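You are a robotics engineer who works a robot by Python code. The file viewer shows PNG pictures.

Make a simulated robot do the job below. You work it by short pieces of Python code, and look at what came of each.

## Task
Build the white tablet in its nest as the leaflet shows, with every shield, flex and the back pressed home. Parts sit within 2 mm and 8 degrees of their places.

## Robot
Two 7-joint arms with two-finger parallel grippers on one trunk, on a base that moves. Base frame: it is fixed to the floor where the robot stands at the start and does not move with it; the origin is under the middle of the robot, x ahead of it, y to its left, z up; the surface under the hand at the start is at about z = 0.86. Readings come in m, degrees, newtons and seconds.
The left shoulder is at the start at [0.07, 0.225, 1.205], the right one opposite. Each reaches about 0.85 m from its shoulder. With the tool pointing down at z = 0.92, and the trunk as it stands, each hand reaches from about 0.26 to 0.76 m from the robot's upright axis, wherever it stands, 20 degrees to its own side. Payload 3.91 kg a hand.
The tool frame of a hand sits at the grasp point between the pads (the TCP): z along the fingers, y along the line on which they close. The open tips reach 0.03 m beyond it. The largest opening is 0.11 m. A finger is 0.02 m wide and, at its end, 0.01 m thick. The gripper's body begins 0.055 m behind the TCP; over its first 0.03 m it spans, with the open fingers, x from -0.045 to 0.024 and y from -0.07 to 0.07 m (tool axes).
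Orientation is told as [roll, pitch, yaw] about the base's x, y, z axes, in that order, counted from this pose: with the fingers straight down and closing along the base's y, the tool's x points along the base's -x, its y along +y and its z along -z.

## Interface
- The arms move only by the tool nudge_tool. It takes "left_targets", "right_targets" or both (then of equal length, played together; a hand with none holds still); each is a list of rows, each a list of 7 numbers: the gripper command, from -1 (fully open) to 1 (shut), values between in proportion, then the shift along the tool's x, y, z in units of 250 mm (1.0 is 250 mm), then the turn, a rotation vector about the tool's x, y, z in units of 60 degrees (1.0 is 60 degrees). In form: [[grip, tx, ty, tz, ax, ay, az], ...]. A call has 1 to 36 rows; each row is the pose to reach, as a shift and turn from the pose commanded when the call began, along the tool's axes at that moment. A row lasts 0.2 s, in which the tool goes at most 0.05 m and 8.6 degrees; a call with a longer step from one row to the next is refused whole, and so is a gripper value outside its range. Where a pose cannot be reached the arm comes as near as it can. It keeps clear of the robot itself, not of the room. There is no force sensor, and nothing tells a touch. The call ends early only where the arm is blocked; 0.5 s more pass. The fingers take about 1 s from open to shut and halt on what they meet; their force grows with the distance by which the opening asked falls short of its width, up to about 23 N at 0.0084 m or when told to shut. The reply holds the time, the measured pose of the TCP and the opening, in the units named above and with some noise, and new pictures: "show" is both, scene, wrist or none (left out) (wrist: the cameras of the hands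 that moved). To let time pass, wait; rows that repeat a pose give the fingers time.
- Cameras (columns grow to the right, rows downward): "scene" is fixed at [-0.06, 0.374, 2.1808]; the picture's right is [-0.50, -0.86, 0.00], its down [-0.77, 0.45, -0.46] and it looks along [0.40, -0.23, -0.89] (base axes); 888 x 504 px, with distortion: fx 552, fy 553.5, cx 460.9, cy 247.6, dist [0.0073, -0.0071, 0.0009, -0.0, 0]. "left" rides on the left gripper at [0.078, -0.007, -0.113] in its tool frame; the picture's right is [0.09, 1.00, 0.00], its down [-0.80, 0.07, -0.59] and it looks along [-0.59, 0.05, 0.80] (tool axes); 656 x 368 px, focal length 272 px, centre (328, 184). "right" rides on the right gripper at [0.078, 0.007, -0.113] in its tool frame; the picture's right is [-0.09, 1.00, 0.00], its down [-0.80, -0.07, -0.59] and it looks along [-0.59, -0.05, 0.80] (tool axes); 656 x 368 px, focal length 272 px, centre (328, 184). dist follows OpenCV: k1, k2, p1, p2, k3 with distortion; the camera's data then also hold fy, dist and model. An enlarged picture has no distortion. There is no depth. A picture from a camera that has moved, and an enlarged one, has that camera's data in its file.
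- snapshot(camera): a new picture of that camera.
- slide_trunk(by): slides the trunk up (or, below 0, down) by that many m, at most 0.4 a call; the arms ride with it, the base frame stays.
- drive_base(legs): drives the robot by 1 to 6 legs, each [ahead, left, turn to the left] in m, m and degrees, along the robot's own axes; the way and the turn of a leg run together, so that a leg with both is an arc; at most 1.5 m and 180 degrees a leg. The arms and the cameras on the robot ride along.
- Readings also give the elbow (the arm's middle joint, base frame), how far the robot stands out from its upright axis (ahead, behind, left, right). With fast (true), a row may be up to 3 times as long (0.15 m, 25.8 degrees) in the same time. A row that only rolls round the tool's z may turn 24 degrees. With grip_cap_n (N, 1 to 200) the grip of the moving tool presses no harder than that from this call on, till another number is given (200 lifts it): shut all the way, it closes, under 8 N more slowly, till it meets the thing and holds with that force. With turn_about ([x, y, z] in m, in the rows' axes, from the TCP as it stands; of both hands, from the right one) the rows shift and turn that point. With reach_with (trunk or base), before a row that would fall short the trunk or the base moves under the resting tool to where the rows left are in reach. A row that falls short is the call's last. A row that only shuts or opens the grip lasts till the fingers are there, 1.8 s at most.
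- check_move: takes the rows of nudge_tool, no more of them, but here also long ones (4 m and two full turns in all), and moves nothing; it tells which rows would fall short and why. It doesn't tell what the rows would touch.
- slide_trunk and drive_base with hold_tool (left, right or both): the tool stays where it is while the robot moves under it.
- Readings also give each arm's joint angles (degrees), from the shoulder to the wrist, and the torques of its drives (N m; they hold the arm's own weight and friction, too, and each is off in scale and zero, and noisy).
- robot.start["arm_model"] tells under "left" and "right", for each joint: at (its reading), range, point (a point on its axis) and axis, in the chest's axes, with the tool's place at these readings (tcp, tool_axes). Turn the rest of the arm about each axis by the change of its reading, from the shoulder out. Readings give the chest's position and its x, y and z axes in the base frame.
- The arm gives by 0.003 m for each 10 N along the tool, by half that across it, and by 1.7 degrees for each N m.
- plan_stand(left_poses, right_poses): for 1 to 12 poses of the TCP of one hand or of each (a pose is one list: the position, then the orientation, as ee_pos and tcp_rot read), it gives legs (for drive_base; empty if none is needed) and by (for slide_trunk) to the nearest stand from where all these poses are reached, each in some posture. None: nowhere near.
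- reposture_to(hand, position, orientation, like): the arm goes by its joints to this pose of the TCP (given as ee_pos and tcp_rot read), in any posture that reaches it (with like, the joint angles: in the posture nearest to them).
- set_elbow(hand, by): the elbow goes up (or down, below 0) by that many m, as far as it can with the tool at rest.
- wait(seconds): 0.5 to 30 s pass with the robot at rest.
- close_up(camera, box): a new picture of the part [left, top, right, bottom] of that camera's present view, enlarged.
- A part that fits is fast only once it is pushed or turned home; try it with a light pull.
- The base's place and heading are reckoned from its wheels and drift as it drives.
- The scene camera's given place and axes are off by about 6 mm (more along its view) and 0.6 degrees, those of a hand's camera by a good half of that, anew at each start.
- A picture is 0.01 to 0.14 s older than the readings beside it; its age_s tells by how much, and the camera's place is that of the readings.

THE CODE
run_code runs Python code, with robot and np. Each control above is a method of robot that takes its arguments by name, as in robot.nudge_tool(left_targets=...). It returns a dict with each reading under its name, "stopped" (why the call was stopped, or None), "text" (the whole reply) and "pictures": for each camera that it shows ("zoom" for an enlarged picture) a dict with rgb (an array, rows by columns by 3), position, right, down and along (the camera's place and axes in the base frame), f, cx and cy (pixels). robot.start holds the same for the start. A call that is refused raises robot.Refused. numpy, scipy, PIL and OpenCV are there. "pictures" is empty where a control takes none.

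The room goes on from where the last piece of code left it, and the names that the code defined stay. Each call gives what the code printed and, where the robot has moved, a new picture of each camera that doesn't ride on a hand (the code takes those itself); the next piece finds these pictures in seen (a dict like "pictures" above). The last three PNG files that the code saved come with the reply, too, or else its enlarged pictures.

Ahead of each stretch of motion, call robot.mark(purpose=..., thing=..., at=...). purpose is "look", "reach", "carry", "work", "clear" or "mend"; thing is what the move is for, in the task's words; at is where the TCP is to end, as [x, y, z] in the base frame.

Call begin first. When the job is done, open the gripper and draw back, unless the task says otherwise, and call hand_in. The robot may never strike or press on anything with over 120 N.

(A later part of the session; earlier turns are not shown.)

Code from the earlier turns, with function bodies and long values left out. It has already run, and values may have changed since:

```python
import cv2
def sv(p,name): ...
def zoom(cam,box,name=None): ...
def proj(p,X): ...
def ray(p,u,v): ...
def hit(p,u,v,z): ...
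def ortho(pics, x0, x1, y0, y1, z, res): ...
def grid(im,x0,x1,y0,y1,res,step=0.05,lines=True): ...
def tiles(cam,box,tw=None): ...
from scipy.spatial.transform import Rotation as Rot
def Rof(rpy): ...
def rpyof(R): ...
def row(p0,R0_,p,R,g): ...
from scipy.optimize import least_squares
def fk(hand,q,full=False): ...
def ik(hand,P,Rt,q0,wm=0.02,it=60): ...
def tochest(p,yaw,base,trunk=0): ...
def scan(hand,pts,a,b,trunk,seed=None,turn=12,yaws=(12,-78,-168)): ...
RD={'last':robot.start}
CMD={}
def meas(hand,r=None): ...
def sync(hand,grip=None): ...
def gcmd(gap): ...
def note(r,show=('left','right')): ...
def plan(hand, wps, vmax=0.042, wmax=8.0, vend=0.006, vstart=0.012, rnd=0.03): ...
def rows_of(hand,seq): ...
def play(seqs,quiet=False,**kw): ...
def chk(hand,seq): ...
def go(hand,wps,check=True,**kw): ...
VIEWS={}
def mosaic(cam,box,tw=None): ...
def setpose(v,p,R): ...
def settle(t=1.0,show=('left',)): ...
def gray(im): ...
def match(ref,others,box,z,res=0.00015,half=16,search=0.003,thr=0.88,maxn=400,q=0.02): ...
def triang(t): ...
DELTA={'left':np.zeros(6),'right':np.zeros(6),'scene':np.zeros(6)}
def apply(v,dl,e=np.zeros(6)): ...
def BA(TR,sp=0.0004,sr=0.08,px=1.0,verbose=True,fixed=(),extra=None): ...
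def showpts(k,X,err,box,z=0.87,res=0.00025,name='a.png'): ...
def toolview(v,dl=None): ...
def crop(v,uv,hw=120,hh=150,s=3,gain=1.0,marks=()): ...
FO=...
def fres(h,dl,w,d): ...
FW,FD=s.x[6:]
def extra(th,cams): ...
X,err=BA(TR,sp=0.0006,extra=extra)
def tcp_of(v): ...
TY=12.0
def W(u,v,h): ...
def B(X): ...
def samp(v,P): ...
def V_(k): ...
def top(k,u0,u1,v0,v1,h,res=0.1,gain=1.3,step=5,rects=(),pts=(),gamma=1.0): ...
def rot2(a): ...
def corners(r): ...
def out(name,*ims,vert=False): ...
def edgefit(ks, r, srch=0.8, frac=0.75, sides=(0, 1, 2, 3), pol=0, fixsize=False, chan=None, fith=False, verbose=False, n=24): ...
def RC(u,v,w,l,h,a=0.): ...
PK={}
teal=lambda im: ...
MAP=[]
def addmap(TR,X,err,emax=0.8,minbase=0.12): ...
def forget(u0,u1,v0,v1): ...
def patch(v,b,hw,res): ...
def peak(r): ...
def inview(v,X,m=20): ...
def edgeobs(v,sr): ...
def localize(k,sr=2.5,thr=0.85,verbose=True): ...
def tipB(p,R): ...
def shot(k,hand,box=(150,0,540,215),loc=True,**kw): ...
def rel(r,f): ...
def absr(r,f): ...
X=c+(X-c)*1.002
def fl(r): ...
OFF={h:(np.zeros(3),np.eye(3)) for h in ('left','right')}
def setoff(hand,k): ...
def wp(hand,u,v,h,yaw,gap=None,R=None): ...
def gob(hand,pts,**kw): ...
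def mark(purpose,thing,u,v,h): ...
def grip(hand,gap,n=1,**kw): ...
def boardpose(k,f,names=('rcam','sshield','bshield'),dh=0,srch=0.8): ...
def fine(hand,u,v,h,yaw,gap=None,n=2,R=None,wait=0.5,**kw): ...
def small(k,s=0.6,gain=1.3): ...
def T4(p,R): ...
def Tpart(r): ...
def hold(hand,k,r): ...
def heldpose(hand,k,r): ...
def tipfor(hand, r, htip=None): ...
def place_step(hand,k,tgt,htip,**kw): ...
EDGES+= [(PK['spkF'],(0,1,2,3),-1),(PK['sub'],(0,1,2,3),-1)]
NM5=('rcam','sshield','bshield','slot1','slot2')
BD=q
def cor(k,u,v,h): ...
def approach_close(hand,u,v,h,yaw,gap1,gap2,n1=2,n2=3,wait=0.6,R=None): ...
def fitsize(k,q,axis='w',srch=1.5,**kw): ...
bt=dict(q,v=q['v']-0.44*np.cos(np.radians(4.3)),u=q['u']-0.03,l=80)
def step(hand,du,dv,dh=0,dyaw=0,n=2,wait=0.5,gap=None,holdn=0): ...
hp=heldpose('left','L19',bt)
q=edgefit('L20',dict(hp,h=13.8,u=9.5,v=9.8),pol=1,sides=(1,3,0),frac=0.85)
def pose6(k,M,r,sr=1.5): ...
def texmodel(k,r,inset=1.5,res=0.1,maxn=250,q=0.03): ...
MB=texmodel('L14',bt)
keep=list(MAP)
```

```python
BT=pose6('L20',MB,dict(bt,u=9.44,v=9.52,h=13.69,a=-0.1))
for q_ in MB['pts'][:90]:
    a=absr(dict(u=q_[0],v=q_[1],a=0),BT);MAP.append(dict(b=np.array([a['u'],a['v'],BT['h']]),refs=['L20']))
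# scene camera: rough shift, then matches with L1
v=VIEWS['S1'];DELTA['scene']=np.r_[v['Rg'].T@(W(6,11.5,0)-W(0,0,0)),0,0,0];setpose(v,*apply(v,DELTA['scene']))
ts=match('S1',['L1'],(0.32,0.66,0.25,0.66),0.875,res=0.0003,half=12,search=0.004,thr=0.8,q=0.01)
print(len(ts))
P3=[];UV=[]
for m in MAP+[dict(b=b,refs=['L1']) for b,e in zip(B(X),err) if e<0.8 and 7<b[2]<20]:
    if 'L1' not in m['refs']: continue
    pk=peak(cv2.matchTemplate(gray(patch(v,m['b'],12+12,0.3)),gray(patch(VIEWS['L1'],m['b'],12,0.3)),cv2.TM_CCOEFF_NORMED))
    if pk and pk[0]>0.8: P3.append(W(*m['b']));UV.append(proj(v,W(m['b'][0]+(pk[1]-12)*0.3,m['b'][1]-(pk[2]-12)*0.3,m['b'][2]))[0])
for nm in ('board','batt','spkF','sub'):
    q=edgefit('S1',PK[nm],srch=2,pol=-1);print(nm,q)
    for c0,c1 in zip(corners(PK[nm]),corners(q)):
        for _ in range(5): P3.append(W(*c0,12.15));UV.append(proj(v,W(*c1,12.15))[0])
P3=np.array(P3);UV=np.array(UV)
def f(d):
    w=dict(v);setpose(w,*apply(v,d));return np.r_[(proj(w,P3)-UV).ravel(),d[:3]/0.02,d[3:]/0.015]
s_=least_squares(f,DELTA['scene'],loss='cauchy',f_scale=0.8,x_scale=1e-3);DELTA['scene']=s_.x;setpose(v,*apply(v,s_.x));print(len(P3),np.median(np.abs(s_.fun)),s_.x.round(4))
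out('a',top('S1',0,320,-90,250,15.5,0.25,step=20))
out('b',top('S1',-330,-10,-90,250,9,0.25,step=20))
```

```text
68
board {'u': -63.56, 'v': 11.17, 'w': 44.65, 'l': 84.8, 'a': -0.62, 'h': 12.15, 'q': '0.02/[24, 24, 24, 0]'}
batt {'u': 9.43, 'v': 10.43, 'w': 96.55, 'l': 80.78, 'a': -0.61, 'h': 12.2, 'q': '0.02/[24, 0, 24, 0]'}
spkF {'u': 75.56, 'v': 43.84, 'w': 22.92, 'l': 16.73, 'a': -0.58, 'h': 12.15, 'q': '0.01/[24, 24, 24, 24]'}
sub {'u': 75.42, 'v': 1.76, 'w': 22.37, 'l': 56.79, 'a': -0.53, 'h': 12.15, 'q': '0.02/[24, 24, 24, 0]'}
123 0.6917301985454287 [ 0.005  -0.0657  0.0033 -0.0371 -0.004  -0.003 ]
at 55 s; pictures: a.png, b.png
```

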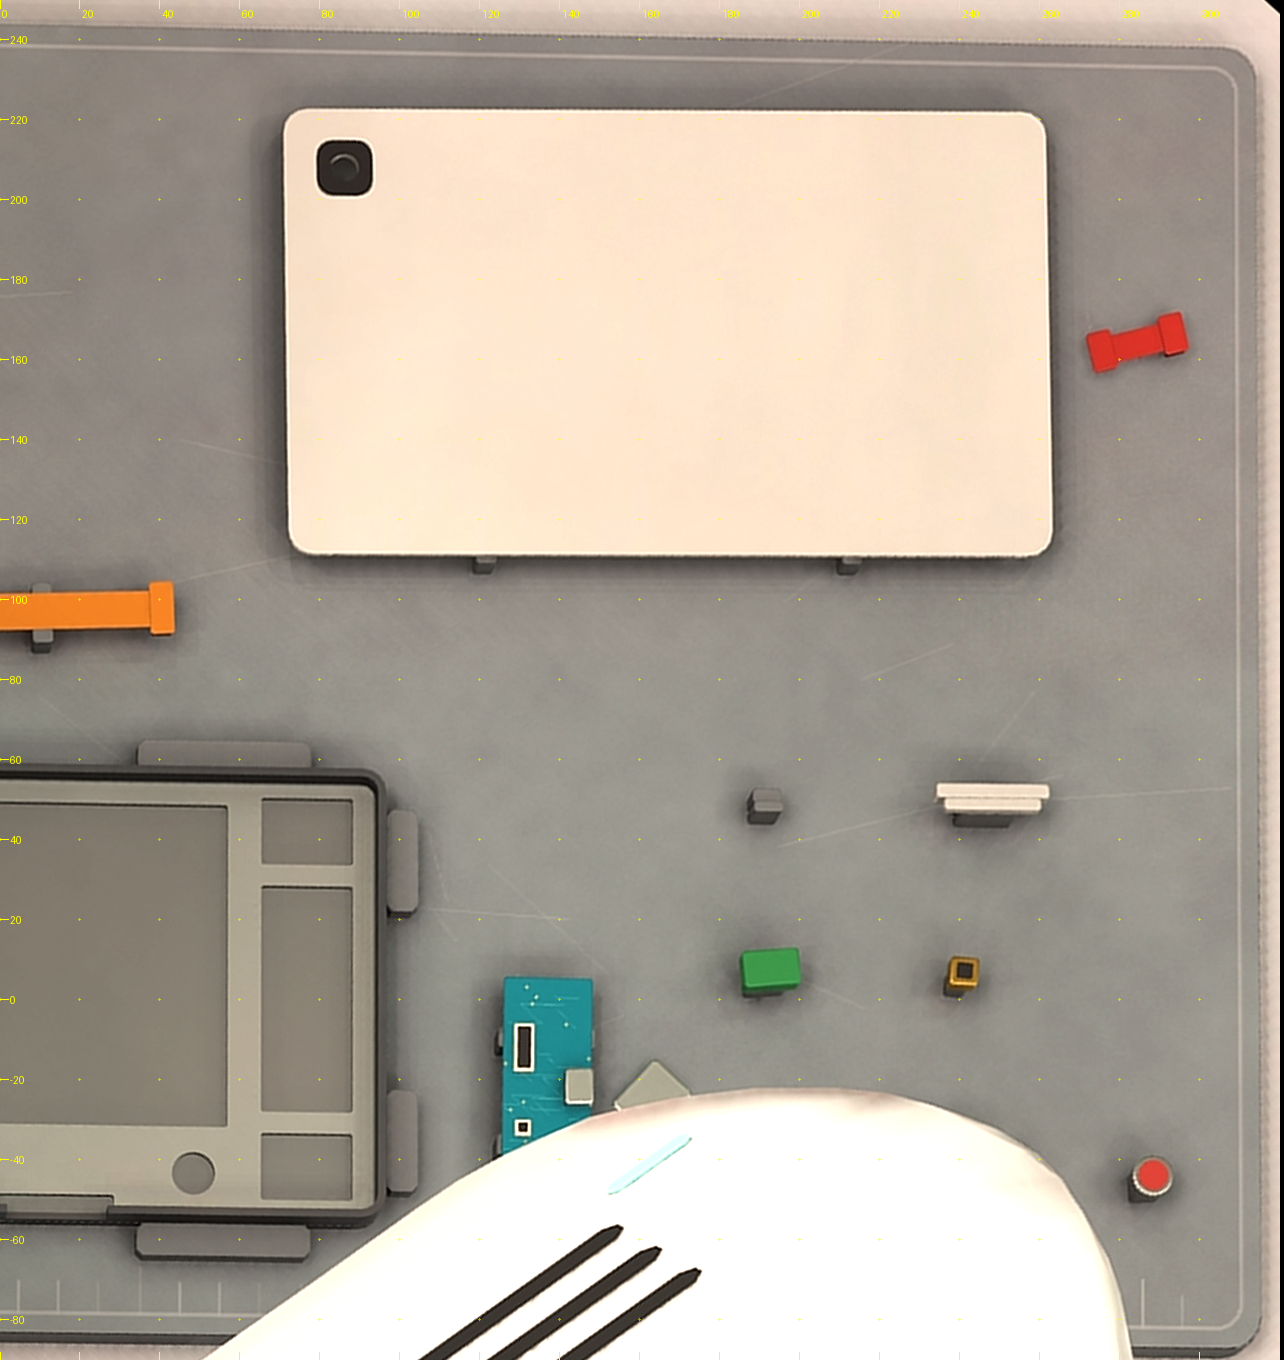

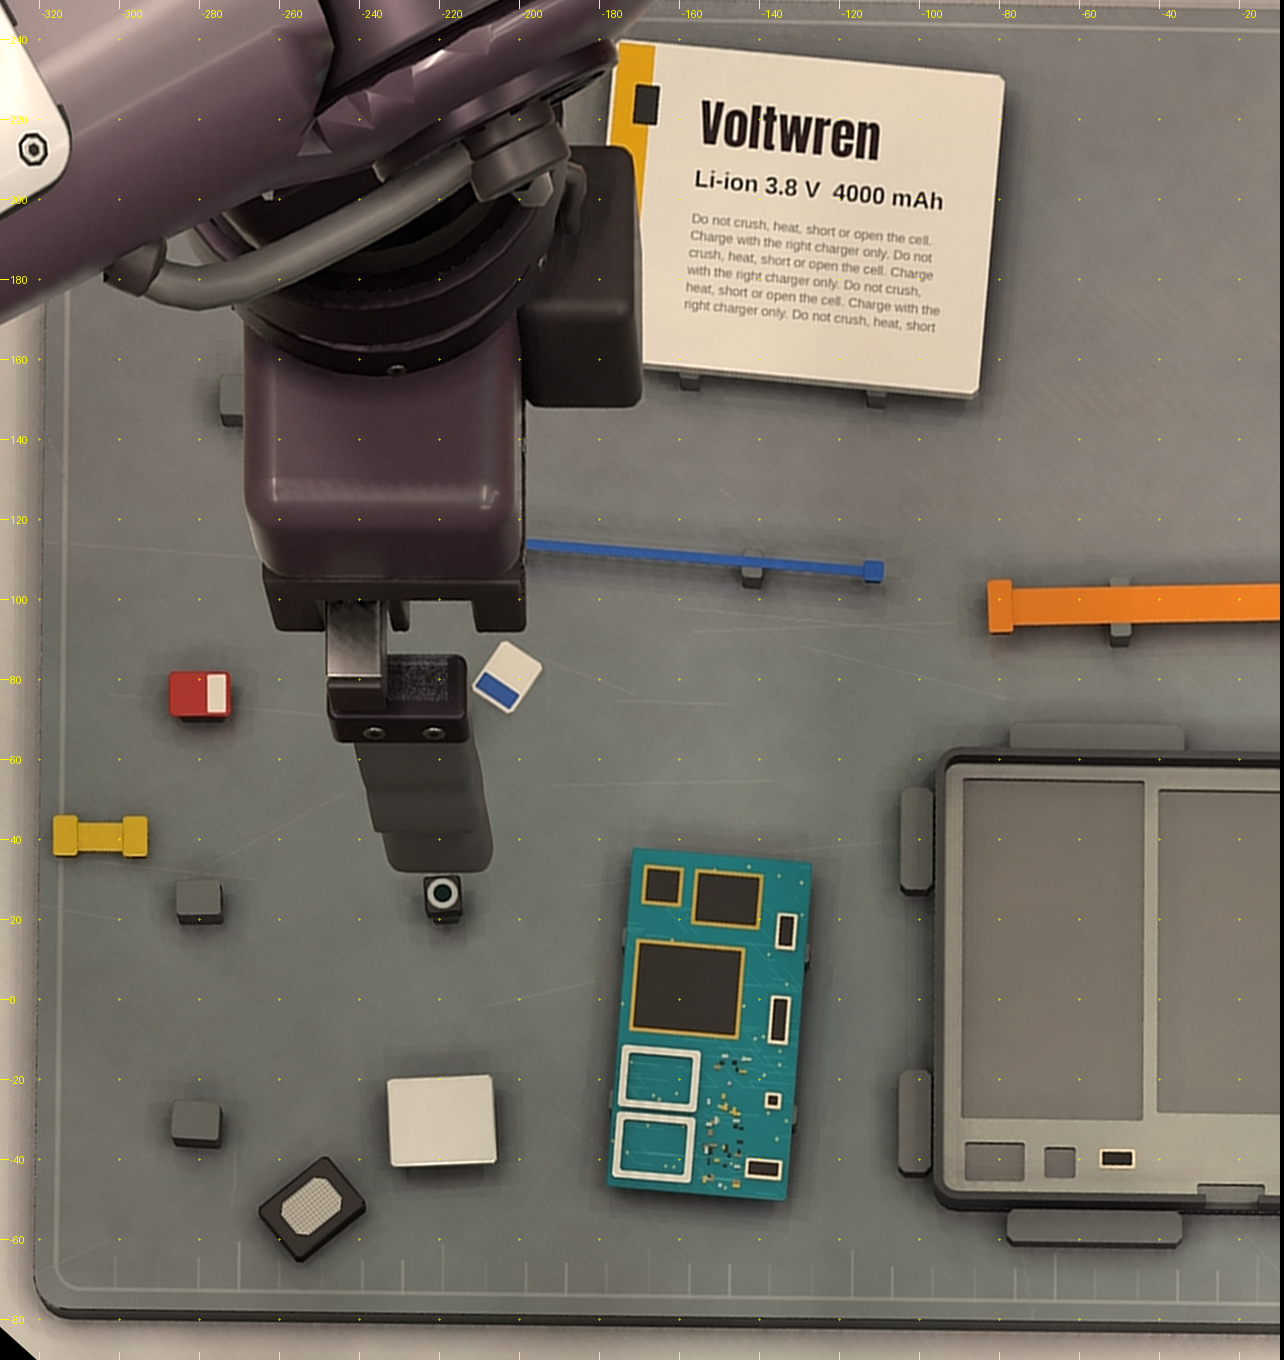

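```python
v=VIEWS['S1'];DELTA['scene']=np.r_[v['Rg'].T@(W(6,11.5,0)-W(0,0,0)),0,0,0];setpose(v,*apply(v,DELTA['scene']))
cand=[b for b,e in zip(B(X),err) if e<0.8 and 7<b[2]<20]
for it,(S,fs) in enumerate(((25,30),(8,3),(4,0.7))):
    P3=[];UV=[]
    for b in cand:
        pk=peak(cv2.matchTemplate(gray(patch(v,b,20+S,0.3)),gray(patch(VIEWS['L1'],b,20,0.3)),cv2.TM_CCOEFF_NORMED))
        if pk and pk[0]>0.85: P3.append(W(*b));UV.append(proj(v,W(b[0]+(pk[1]-S)*0.3,b[1]-(pk[2]-S)*0.3,b[2]))[0])
    if it:
      for nm in ('board','batt','spkF','sub'):
        q=edgefit('S1',PK[nm],srch=1.5,pol=-1)
        for c0,c1 in zip(corners(PK[nm]),corners(q)):
            for _ in range(5): P3.append(W(*c0,12.15));UV.append(proj(v,W(*c1,12.15))[0])
    P3=np.array(P3);UV=np.array(UV)
    s_=least_squares(f,DELTA['scene'],loss='soft_l1',f_scale=fs,x_scale=1e-3);DELTA['scene']=s_.x;setpose(v,*apply(v,s_.x));print(len(P3),np.median(np.abs(s_.fun)),s_.x.round(4))
for nm in ('board','batt','spkF','sub'): print(edgefit('S1',PK[nm],pol=-1))
bk=edgefit('S1',RC(167,168,190,111.5,15.8,0),srch=3,pol=1);print(bk,edgefit('S1',bk,srch=2,pol=1))
out('a',top('S1',0,320,-90,250,15.5,0.3,step=20,rects=[bk]))
```

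```text
95 0.4233630747950201 [ 0.0305  0.0145  0.0226  0.0161 -0.0235  0.0077]
176 0.1673090188878632 [ 0.0155 -0.0039  0.0183  0.0055 -0.0135 -0.0028]
168 0.13970346505829134 [ 0.015  -0.0028  0.0182  0.0063 -0.0133 -0.0028]
{'u': -64.49, 'v': 9.7, 'w': 44.67, 'l': 84.6, 'a': -0.16, 'h': 12.15, 'q': '0.01/[24, 24, 24, 24]'}
{'u': 9.43, 'v': 9.46, 'w': 96.6, 'l': 80.57, 'a': -0.18, 'h': 12.2, 'q': '0.02/[24, 24, 24, 24]'}
{'u': 77.43, 'v': 43.23, 'w': 22.74, 'l': 16.7, 'a': -0.2, 'h': 12.15, 'q': '0.01/[24, 24, 24, 24]'}
{'u': 77.3, 'v': 1.27, 'w': 22.73, 'l': 56.61, 'a': -0.15, 'h': 12.15, 'q': '0.01/[24, 24, 24, 24]'}
{'u': 166.73, 'v': 168.42, 'w': 190.0, 'l': 112.32, 'a': 0.63, 'h': 15.8, 'q': '0.02/[23, 24, 24, 24]'} {'u': 166.74, 'v': 168.43, 'w': 190.0, 'l': 112.32, 'a': 0.64, 'h': 15.8, 'q': '0.02/[23, 24, 24, 24]'}
at 55 s; pictures: a.png
```

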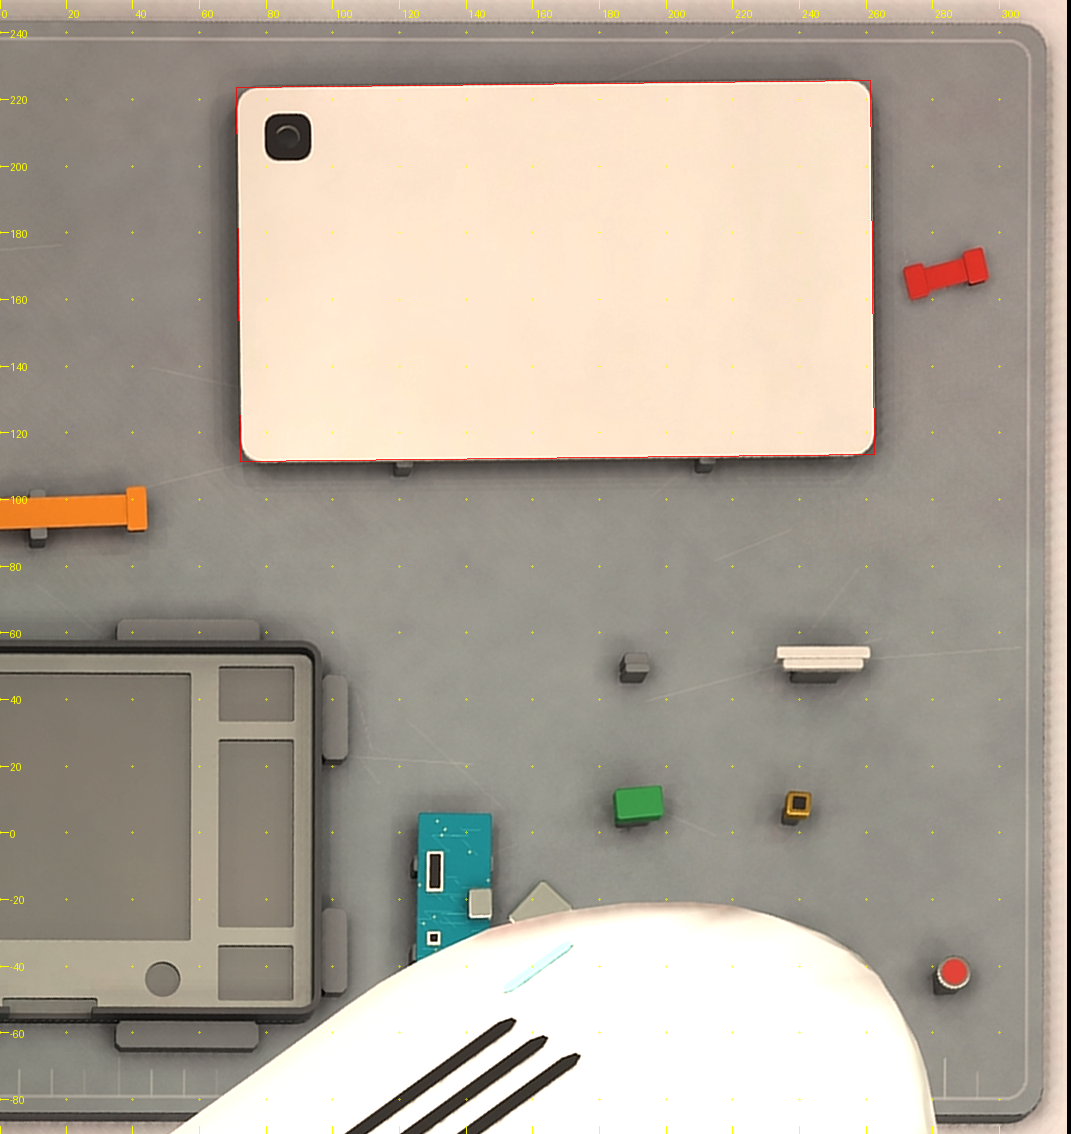

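```python
spL=edgefit('S1',RC(-252,-56,22,16,12.4,38),srch=2,pol=-1);print(spL)
OFF['left']=(W(0,0.5,0.3)-W(0,0,0),np.eye(3));OFF['right']=(np.zeros(3),np.eye(3))
mark('clear','battery',-245,-50,70)
sl=plan('left',[wp('left',9,9.5,50,180,90),wp('left',-245,-50,70,218,40)],rnd=0.025,vstart=0.008,vend=0.01)
sr_=plan('right',[wp('right',112,-5,130,-90,84)],vend=0.01)
print(len(sl),len(sr_),chk('left',sl),chk('right',sr_))
sr_=[(CMD['right']['p'],CMD['right']['R'],-1)]*max(0,len(sl)-len(sr_))+sr_
play({'left':sl,'right':sr_});settle(1.0,('left','right'))
v=shot('R2','right',(130,0,560,225),loc=False);out('a',small('R2',0.6))
v=shot('L21','left',(100,0,560,215));out('b',small('L21',0.5))
```

```text
{'u': -251.64, 'v': -55.23, 'w': 21.79, 'l': 13.24, 'a': 39.55, 'h': 12.4, 'q': '0.04/[16, 6, 15, 6]'}
10 8 every row is in reach right hand would fall short: row 6, 7, 8 (row 6: the arm would meet the other arm; short by 0.022 m and 0.0 degrees; the last pose is in reach with the trunk moved by -0.1 m; with reach_with the robot looks for a place from which the rows are in reach)
t=58.8 left p=[0.3562, 0.5904, 0.9602] rot=[0.2, 0.0, -129.9] gap=0.0398 q=[99, 67, -118, 121, -71, -7, 0] err(mm)=[0.5, 0.3, 0.5] (deg)=[-0.13, -0.15, 0.1]
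t=58.8 right p=[0.4728, 0.2513, 1.0204] rot=[0.0, 0.3, -77.7] gap=0.0836 q=[117, 21, -126, 113, -57, 14, -92] err(mm)=[-1.6, 0.9, 0.4] (deg)=[0.29, 0.06, 0.3]
t=59.8 left p=[0.3561, 0.5904, 0.9602] rot=[0.2, 0.0, -129.9] gap=0.0398 q=[99, 67, -118, 121, -71, -7, 0] err(mm)=[0.4, 0.3, 0.5] (deg)=[-0.13, -0.15, 0.1]
t=59.8 right p=[0.4728, 0.2513, 1.0204] rot=[0.0, 0.3, -77.7] gap=0.0836 q=[117, 21, -126, 113, -57, 14, -92] err(mm)=[-1.6, 0.9, 0.4] (deg)=[0.29, 0.06, 0.3]
L21 pts 98/107 edges 2/8 med 0.45 e [-0.14  1.28 -0.17 -0.2  -0.03  0.  ] sd [0.1  0.07 0.18]
   tip [-246.04  -49.97   70.34] yaw -141.83 tilt [ 0.2  -0.07] | vis-cmd [-1.14  0.49  0.64] read-cmd [-0.16  0.48  0.5 ] gap 39.8
at 60 s; pictures: scene, a.png, b.png
```

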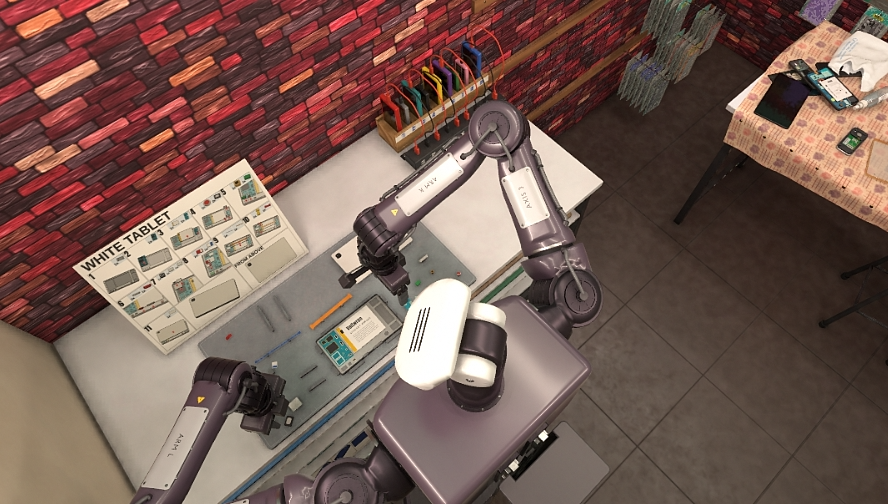

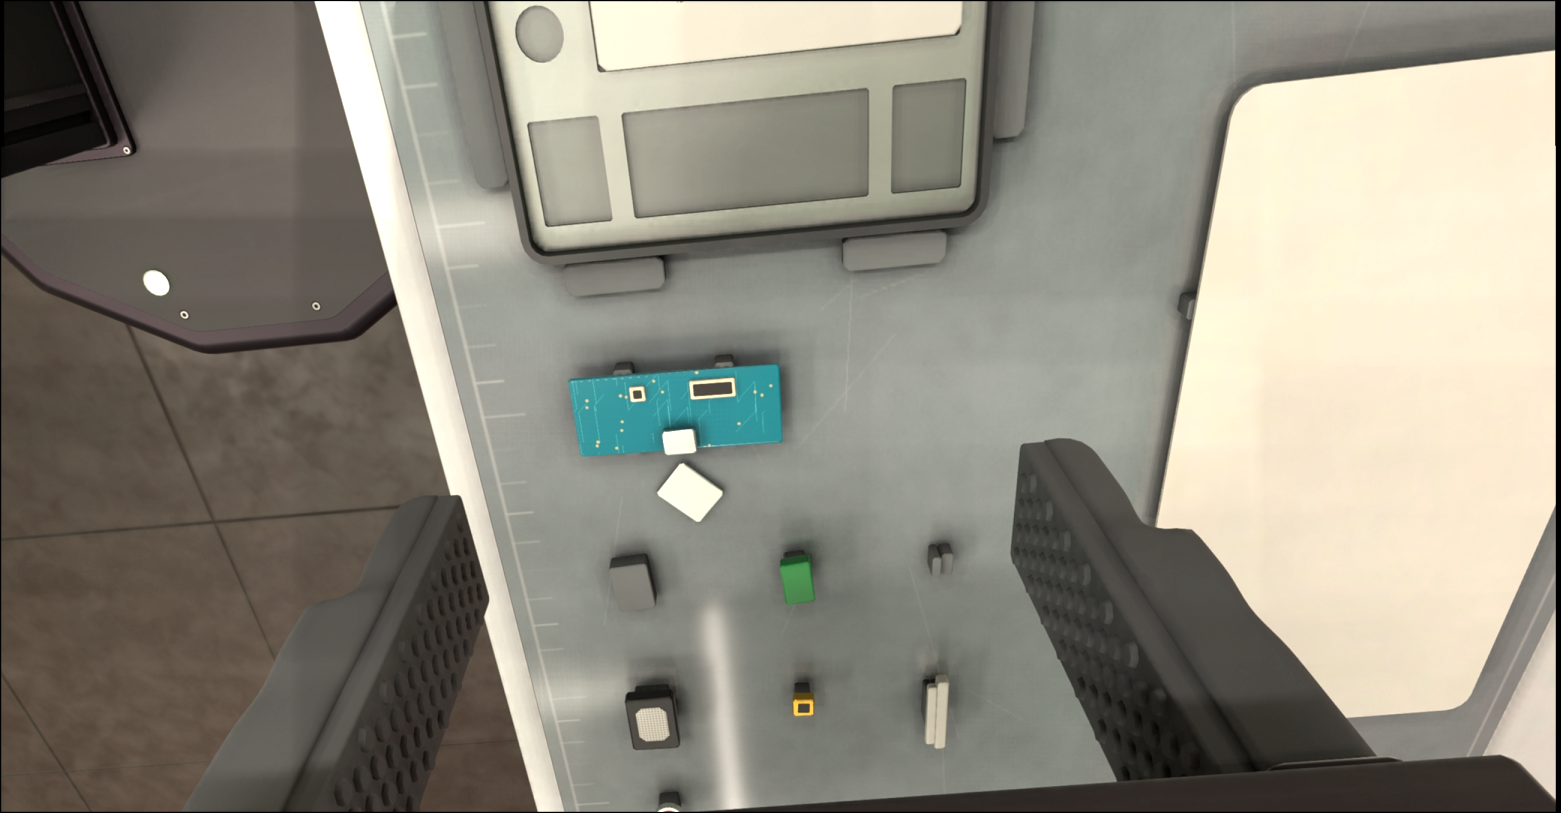

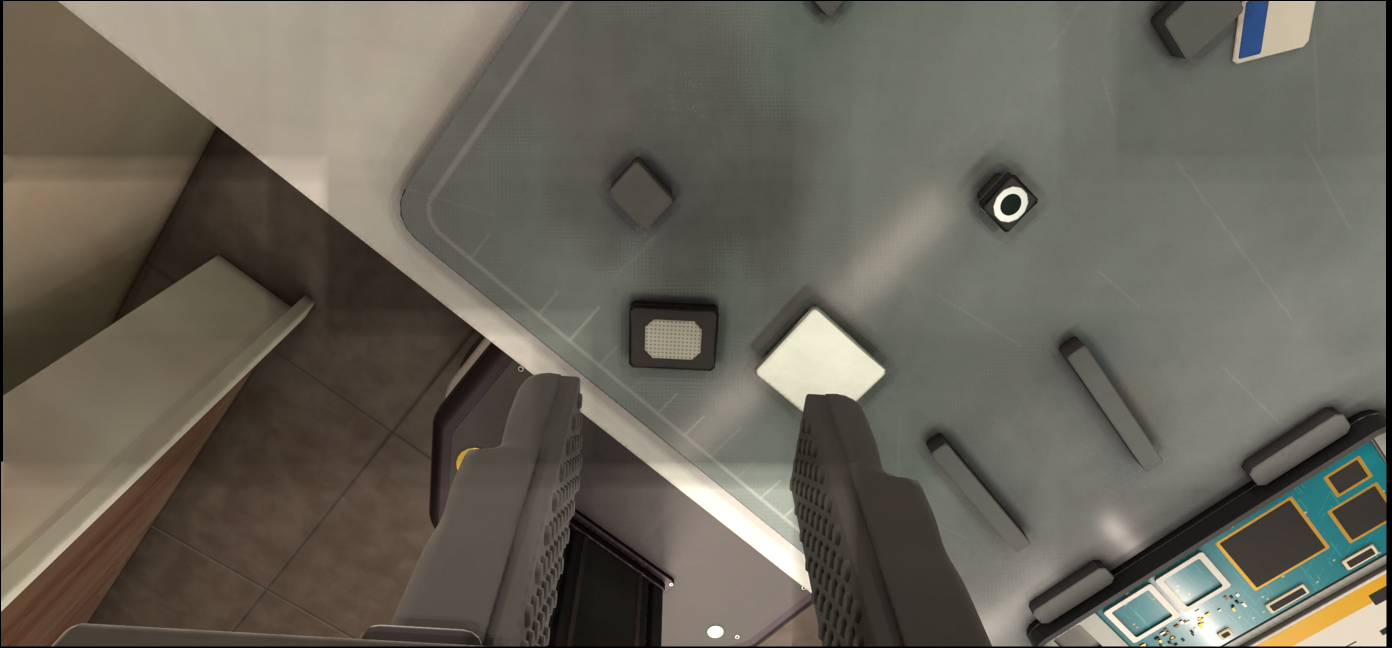

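```python
print(RD['last']['stands out'],B(RD['last']['left_elbow']).round())
def sshot(k,box=(300,285,410,380)):
    v=mosaic('scene',list(box));VIEWS[k]=v;setpose(v,*apply(v,DELTA['scene']));return v
sshot('S2');print(boardpose('S2',BD,names=NM5));print(edgefit('S2',PK['board'],pol=-1))
ims=[]
for sgn in (-1,1):
    for k in ('R1f','R2'):
        w=toolview(VIEWS[k],np.zeros(6));g=w['gap']/2*sgn
        mk=proj(w,[[0.01,g,0.03],[-0.01,g,0.03]]);ims.append(crop(w,proj(w,[0,g+sgn*0.001,0.03])[0],75,160,3,1.5,mk))
out('a',*ims)
```

```text
[0.475, 0.265, 0.57, 0.387] [-458. -220.  464.]
{'u': -65.06, 'v': 9.71, 'w': 43.97, 'l': 83.97, 'a': -0.12, 'h': 11.59, 'q': '0.01/[24, 24, 24, 24]', 'scale': 1.0011, 'res': 0.04}
{'u': -65.1, 'v': 9.96, 'w': 44.63, 'l': 84.66, 'a': -0.12, 'h': 12.15, 'q': '0.01/[24, 24, 24, 24]'}
at 60 s; pictures: a.png
```

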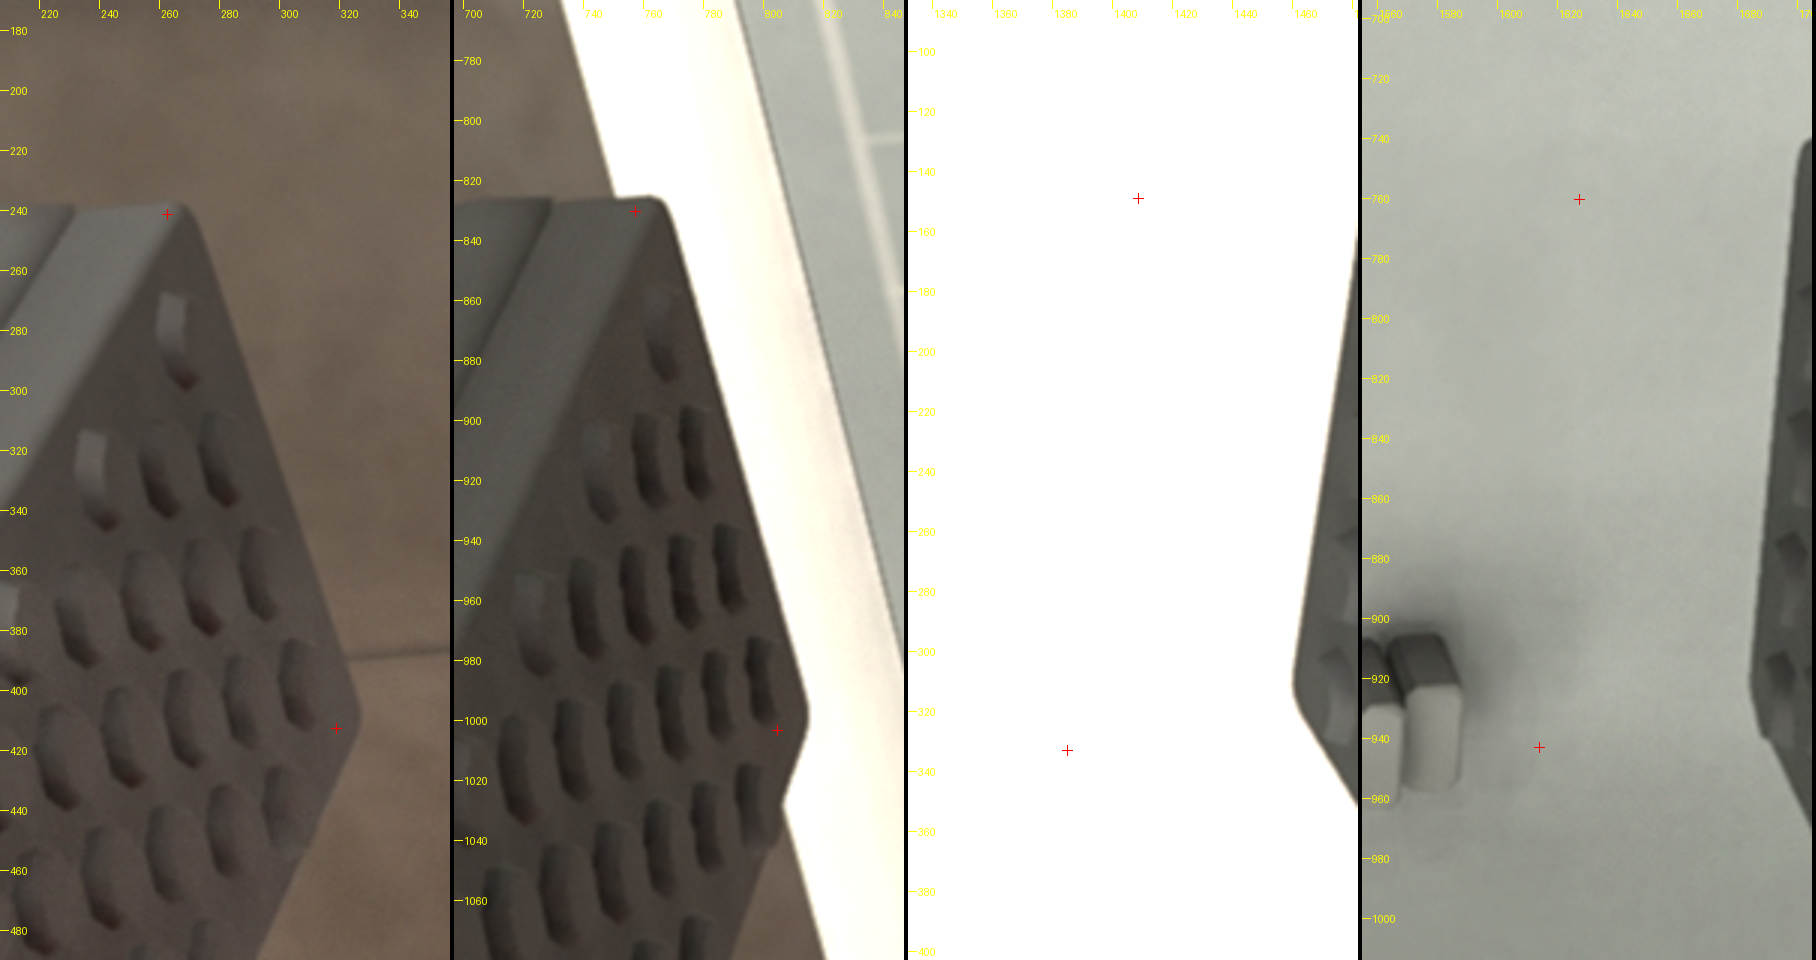

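```python
for nm,r,pol in [('clampFL',RC(-54.5,61.5,44,8,13,0),1),('clampNR',RC(56,-59,44,8,13,0),1),('clampL',RC(-98,36.5,8,25.5,13,0),1),('orangeL',RC(-78,96,6,13,15.5,1),0),('spkF',PK['spkF'],-1),('sub',PK['sub'],-1),('green',PK['green'],-1),('fcam',PK['fcam'],-1)]:
    for k in ('S1','S2'):
        try: print(nm,k,edgefit(k,r,srch=1.5,pol=pol))
        except Exception as e_: print(nm,k,'fail')
out('a',top('S1',-110,-30,-70,70,12.15,0.15,step=10,gain=1.6),top('S2',-110,-30,-70,70,12.15,0.15,step=10,gain=1.6))
ims=[]
for k in ('R1f','R2'):
    w=toolview(VIEWS[k],np.zeros(6));g=w['gap']/2
    ims.append(crop(w,proj(w,[0,g+0.008,0.03])[0],75,160,3,1.2))
out('b',*ims)
```

```text
clampFL S1 {'u': -53.84, 'v': 61.45, 'w': 42.73, 'l': 8.24, 'a': -0.14, 'h': 13.0, 'q': '0.02/[24, 14, 24, 17]'}
clampFL S2 {'u': -53.81, 'v': 61.6, 'w': 42.65, 'l': 7.92, 'a': -0.14, 'h': 13.0, 'q': '0.03/[24, 19, 24, 19]'}
clampNR S1 {'u': 56.51, 'v': -59.45, 'w': 42.77, 'l': 7.96, 'a': -0.3, 'h': 13.0, 'q': '0.02/[24, 21, 24, 21]'}
clampNR S2 {'u': 56.52, 'v': -59.45, 'w': 42.78, 'l': 8.01, 'a': -0.1, 'h': 13.0, 'q': '0.02/[24, 19, 24, 20]'}
clampL S1 {'u': -97.98, 'v': 36.44, 'w': 7.84, 'l': 25.29, 'a': -0.12, 'h': 13.0, 'q': '0.02/[20, 24, 18, 24]'}
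clampL S2 {'u': -98.17, 'v': 36.38, 'w': 7.34, 'l': 25.23, 'a': -0.4, 'h': 13.0, 'q': '0.03/[22, 24, 20, 24]'}
orangeL S1 {'u': -77.96, 'v': 95.73, 'w': 5.67, 'l': 15.01, 'a': 1.71, 'h': 15.5, 'q': '0.04/[0, 19, 14, 20]'}
orangeL S2 {'u': -77.96, 'v': 95.7, 'w': 5.63, 'l': 15.0, 'a': 2.06, 'h': 15.5, 'q': '0.03/[0, 17, 16, 20]'}
spkF S1 {'u': 77.43, 'v': 43.23, 'w': 22.74, 'l': 16.7, 'a': -0.2, 'h': 12.15, 'q': '0.01/[24, 24, 24, 24]'}
spkF S2 {'u': 76.81, 'v': 43.61, 'w': 22.73, 'l': 16.68, 'a': -0.2, 'h': 12.15, 'q': '0.01/[24, 24, 24, 24]'}
sub S1 {'u': 77.3, 'v': 1.27, 'w': 22.73, 'l': 56.61, 'a': -0.15, 'h': 12.15, 'q': '0.01/[24, 24, 24, 24]'}
sub S2 {'u': 76.71, 'v': 1.63, 'w': 22.73, 'l': 56.68, 'a': -0.14, 'h': 12.15, 'q': '0.01/[24, 24, 24, 24]'}
green S1 {'u': -78.59, 'v': -43.21, 'w': 14.69, 'l': 9.69, 'a': -0.11, 'h': 12.11, 'q': '0.02/[24, 24, 24, 24]'}
green S2 {'u': -79.19, 'v': -42.94, 'w': 14.68, 'l': 9.65, 'a': -0.27, 'h': 12.11, 'q': '0.02/[24, 24, 24, 24]'}
fcam S1 {'u': -62.62, 'v': -43.27, 'w': 7.69, 'l': 7.7, 'a': 0.03, 'h': 12.16, 'q': '0.02/[24, 24, 24, 24]'}
fcam S2 {'u': -63.23, 'v': -43.04, 'w': 7.69, 'l': 7.67, 'a': 0.01, 'h': 12.16, 'q': '0.02/[24, 24, 24, 24]'}
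at 60 s; pictures: a.png, b.png
```

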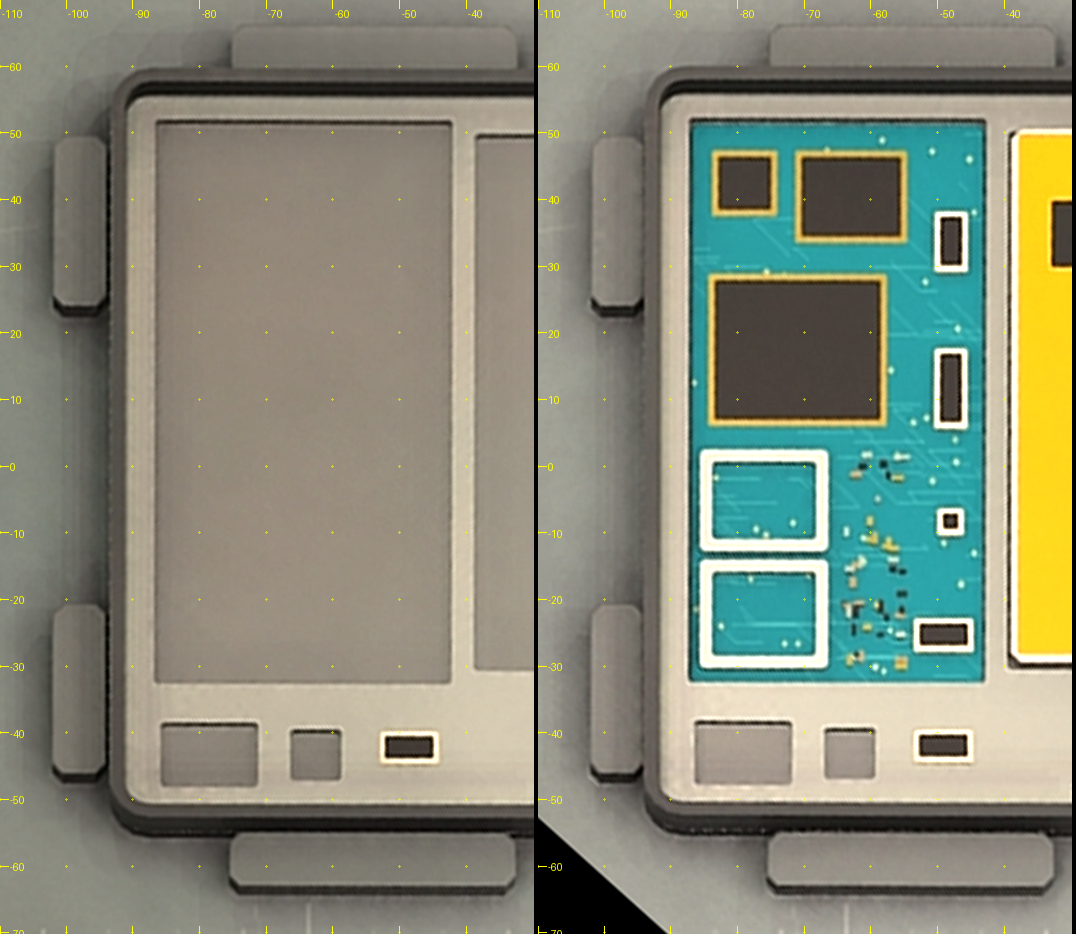

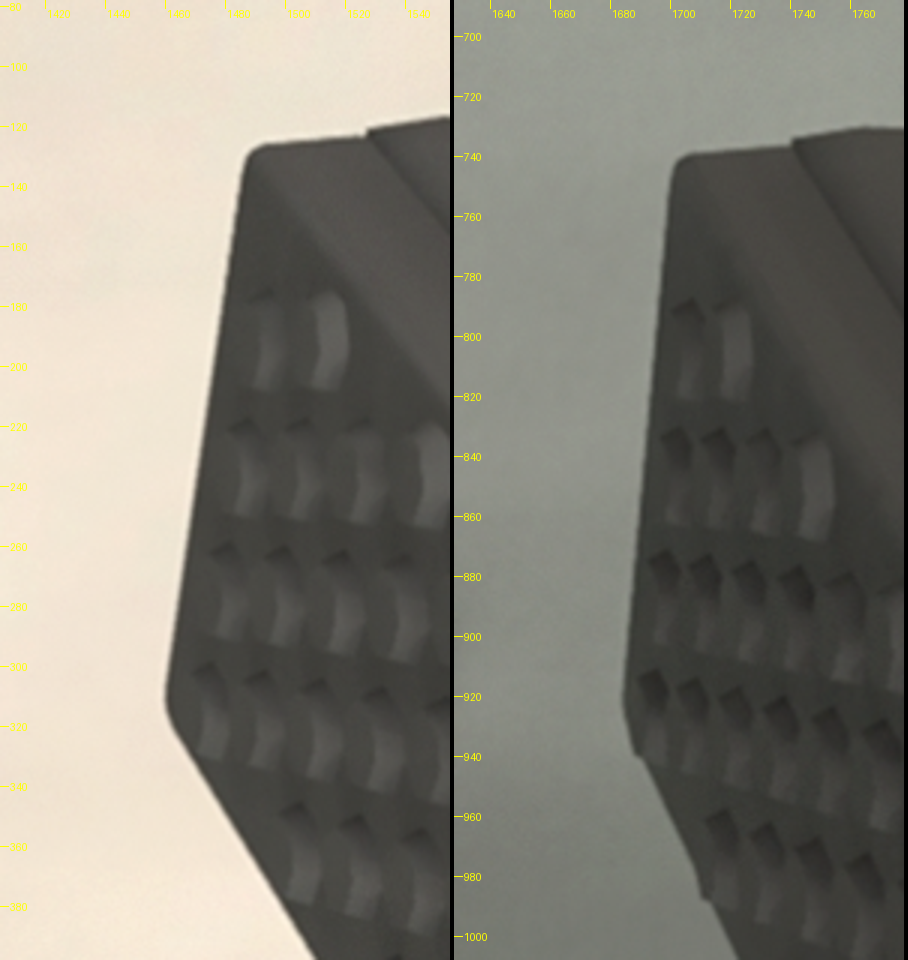

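```python
FO['right']=[('R1f',-1,1,269.5,236.5),('R1f',-1,-1,328,409),('R1f',1,1,1483.5,126.5),('R1f',1,-1,1455,315),('R2',-1,1,767,824.5),('R2',-1,-1,816,1000),('R2',1,1,1701,739.5),('R2',1,-1,1684,926)]
def fitfingers(rot=None):
    s=least_squares(lambda x:np.r_[fres('right',x,FW,FD),x[3:6]/np.radians(0.3) if rot is None else (x[3:6]-rot)/np.radians(0.02)],DELTA['right'],x_scale=1e-3)
    print((s.x*np.r_[[1000]*3,[57.3]*3]).round(2),s.fun.round(1));return s.x
DELTA['right']=fitfingers()
for m in MAP:
    b=m['b']
    m['g']='board' if m['refs']==['L12'] else 'batt' if m['refs']==['L20'] else 'frame' if (-92<b[0]<95 and -55<b[1]<56) else 'static'
MAP[:]=[m for m in MAP if not(m['g']=='static' and -108<m['b'][0]<108 and -68<m['b'][1]<70)]
GOFF={'board':np.array([0,-0.35]),'batt':np.zeros(2)}
def localize(k,sr=2.5,thr=0.85,verbose=True,mode=None,srot=0.08):
    v=VIEWS[k];dl=DELTA[v['cam']];e=v.get('e',np.zeros(6)).copy();setpose(v,*apply(v,dl,e))
    if mode is None: b=tipB(*tcp_of(v));mode='frame' if abs(b[0])<115 and abs(b[1])<65 else 'static'
    pts=[m for m in MAP if (m['g']=='static')==(mode=='static')];GN=list(GOFF)
    sig=np.r_[[0.001]*3,[np.radians(srot)]*3,[0.00015]*(2*len(GN))];x=np.r_[e,np.zeros(2*len(GN))]
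    for it,s in enumerate((sr,0.7)):
        res=0.12;hw=15;S=int(s/res);ob=[]
        for m in pts:
            b=m['b']+np.r_[GOFF.get(m['g'],[0,0]),0];Xw=W(*b)
            if not inview(v,Xw): continue
            d=(Xw-v['position']);d/=np.linalg.norm(d)
            rf=max([r for r in m['refs'] if r!=k],key=lambda r:(Xw-VIEWS[r]['position'])@d/np.linalg.norm(Xw-VIEWS[r]['position'])-0.1*np.linalg.norm(Xw-VIEWS[r]['position']),default=None)
            if rf is None: continue
            pk=peak(cv2.matchTemplate(gray(patch(v,b,hw+S,res)),gray(patch(VIEWS[rf],m['b'],hw,res)),cv2.TM_CCOEFF_NORMED))
            if pk is None or pk[0]<thr: continue
            ob.append(np.r_[b,proj(v,W(b[0]+(pk[1]-S)*res,b[1]-(pk[2]-S)*res,b[2]))[0],GN.index(m['g']) if m['g'] in GN else -1])
        ob=np.array(ob).reshape(-1,6);eo=edgeobs(v,s if it==0 else 0.55) if mode=='frame' and (it>0 or len(ob)<12) else np.zeros((0,7))
        def f(x):
            w=dict(v);setpose(w,*apply(v,dl,x[:6]));off=np.r_[x[6:],0,0].reshape(-1,2)[ob[:,5].astype(int)]*1000
            r1=(proj(w,W(ob[:,0]+off[:,0],ob[:,1]+off[:,1],ob[:,2]))-ob[:,3:5]).ravel() if len(ob) else np.zeros(0)
            if len(eo):
                d=np.c_[(eo[:,0]-w['cx'])/w['f'],(eo[:,1]-w['cy'])/w['f'],np.ones(len(eo))]@w['R'].T;P=w['position']+d*((0.86+eo[:,6]/1000-w['position'][2])/d[:,2])[:,None]
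                r2=((B(P)[:,:2]-eo[:,2:4])*eo[:,4:6]).sum(1)*10
            else: r2=np.zeros(0)
            return np.r_[r1,r2]
        for c in (20,8,3,1.2,0.7):
            for _ in range(3):
                r=f(x);wt=1/(1+(r/c)**2)/max(c,1.5)**2;J=np.stack([(f(x+np.eye(len(x))[i]*1e-6)-r)/1e-6 for i in range(len(x))],1)
                Hh=J.T@(J*wt[:,None])+np.diag(1/sig**2);x=x-np.linalg.solve(Hh,J.T@(wt*r)+x/sig**2)
        v['e']=e=x[:6];setpose(v,*apply(v,dl,e))
    r=np.abs(f(x));n1=2*len(ob);p,R=tcp_of(v);v['tcp']=(p,R);sd=np.sqrt(np.diag(np.linalg.inv(Hh)))[:3]*1000
    v['goff']={g:(GOFF[g]+x[6+2*i:8+2*i]*1000).round(2) for i,g in enumerate(GN) if (ob[:,5]==i).sum()>5}
    if verbose:
        print(k,mode,'pts %d/%d edges %d/%d med %.2f'%((r[:n1]<1.5).sum()//2,len(ob),(r[n1:]<1.5).sum(),len(eo),np.median(r) if len(r) else -1),'e',(e*np.r_[[1000]*3,[57.3]*3]).round(2),'sd',sd.round(2),v['goff'])
        print('   tip',tipB(p,R).round(2),'yaw %.2f'%((rpyof(R)[2]-TY+180)%360-180),'tilt',rpyof(R)[:2].round(2),'| vis-cmd',(B(p)-B(v['cp'])).round(2) if 'cp' in v else '','read-cmd',(B(v['tp'])-B(v['cp'])).round(2) if 'cp' in v else '','gap %.1f'%(v['gap']*1000))
    return p,R
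PK['spkN']=RC(77.2,-40.7,22.6,16.6,12.15,-0.14);EDGES.append((PK['spkN'],(0,1,2,3),-1))
localize('R2',mode='frame',srot=0.5,sr=3)
for nm in ('spkN','spkF','sub'): print(edgefit('R2',PK[nm],pol=-1))
print(edgefit('S1',PK['spkN'],pol=-1))
localize('L21');
```

```text
[-4.3   0.43  7.52  0.12  0.11  0.55] [-1.   0.2 -2.   0.9  2.7  0.4  3.1 -0.9  2.5 -0.4  1.5 -1.1 -3.3  0.9
 -3.6 -0.1  0.4  0.4  1.8]
R2 frame pts 1/1 edges 42/42 med 0.22 e [-0.27 -0.62  1.16 -0.15  0.2  -0.03] sd [0.72 0.74 0.28] {}
   tip [111.37  -5.49 130.45] yaw -89.79 tilt [-0.2   0.27] | vis-cmd [-0.49 -0.39  0.45] read-cmd [-1.2  -1.38  0.4 ] gap 83.6
{'u': 77.2, 'v': -40.66, 'w': 22.62, 'l': 16.62, 'a': -0.08, 'h': 12.15, 'q': '0.00/[24, 24, 24, 24]'}
{'u': 77.38, 'v': 43.25, 'w': 22.63, 'l': 16.66, 'a': -0.13, 'h': 12.15, 'q': '0.00/[24, 24, 24, 24]'}
{'u': 77.29, 'v': 1.31, 'w': 22.63, 'l': 56.66, 'a': -0.12, 'h': 12.15, 'q': '0.00/[24, 24, 24, 24]'}
{'u': 77.2, 'v': -40.68, 'w': 22.72, 'l': 16.7, 'a': -0.16, 'h': 12.15, 'q': '0.01/[24, 24, 24, 24]'}
L21 static pts 31/32 edges 0/0 med 0.26 e [-0.1   0.84 -0.52  0.01  0.01  0.02] sd [0.13 0.14 0.17] {}
   tip [-245.72  -50.02   69.99] yaw -141.82 tilt [0.03 0.07] | vis-cmd [-0.71  0.44  0.29] read-cmd [-0.16  0.48  0.5 ] gap 39.8
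at 60 s; pictures: none, as the robot has not moved
```

```python
def fr2(x):
    VIEWS['R2']['gap']=x[6];return np.r_[fres('right',x[:6],FW,FD),x[3:6]/np.radians(0.3)]
s=least_squares(fr2,np.r_[DELTA['right'],0.0836],x_scale=1e-3);print((s.x*np.r_[[1000]*3,[57.3]*3,1000]).round(2),s.fun.round(1))
DELTA['right']=s.x[:6];VIEWS['R2']['e']=np.zeros(6)
localize('R2',mode='frame',srot=0.3,sr=3)
# same check for the left at other openings
for k in ('L6','L12','L14','L20','L21'):
    w=toolview(VIEWS[k]);g=w['gap']/2+FD
    out('a' if k=='L6' else 'b',*[crop(w,proj(w,[0,s_*g,0.03])[0],50,120,3,2,proj(w,[[FW,s_*g,0.03],[-FW,s_*g,0.03]])) for s_ in (-1,1)])
ims=[]
for k in ('L12','L20','L21'):
    w=toolview(VIEWS[k]);g=w['gap']/2+FD
    ims+=[crop(w,proj(w,[0,s_*g,0.03])[0],50,120,3,2,proj(w,[[FW,s_*g,0.03],[-FW,s_*g,0.03]])) for s_ in (-1,1)]
out('b',*ims)
out('a',top('R2',100,310,-75,75,15.6,0.14,step=10,gain=1))
```

```text
[-4.140e+00  7.700e-01  7.020e+00  2.200e-01  6.000e-02  5.300e-01
  8.443e+01] [ 1.2  0.2 -0.2  0.5  0.4  0.8  1.2 -0.9 -0.2  0.  -1.2 -1.1 -0.5  0.9
 -0.8 -0.6  0.7  0.2  1.8]
R2 frame pts 1/1 edges 42/42 med 0.19 e [-0.35 -0.98  0.69 -0.17  0.11  0.  ] sd [0.58 0.59 0.26] {}
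   tip [111.73  -5.6  129.98] yaw -89.76 tilt [-0.12  0.23] | vis-cmd [-0.15 -0.54 -0.02] read-cmd [-1.2  -1.38  0.4 ] gap 84.4
at 60 s; pictures: b.png, a.png
```

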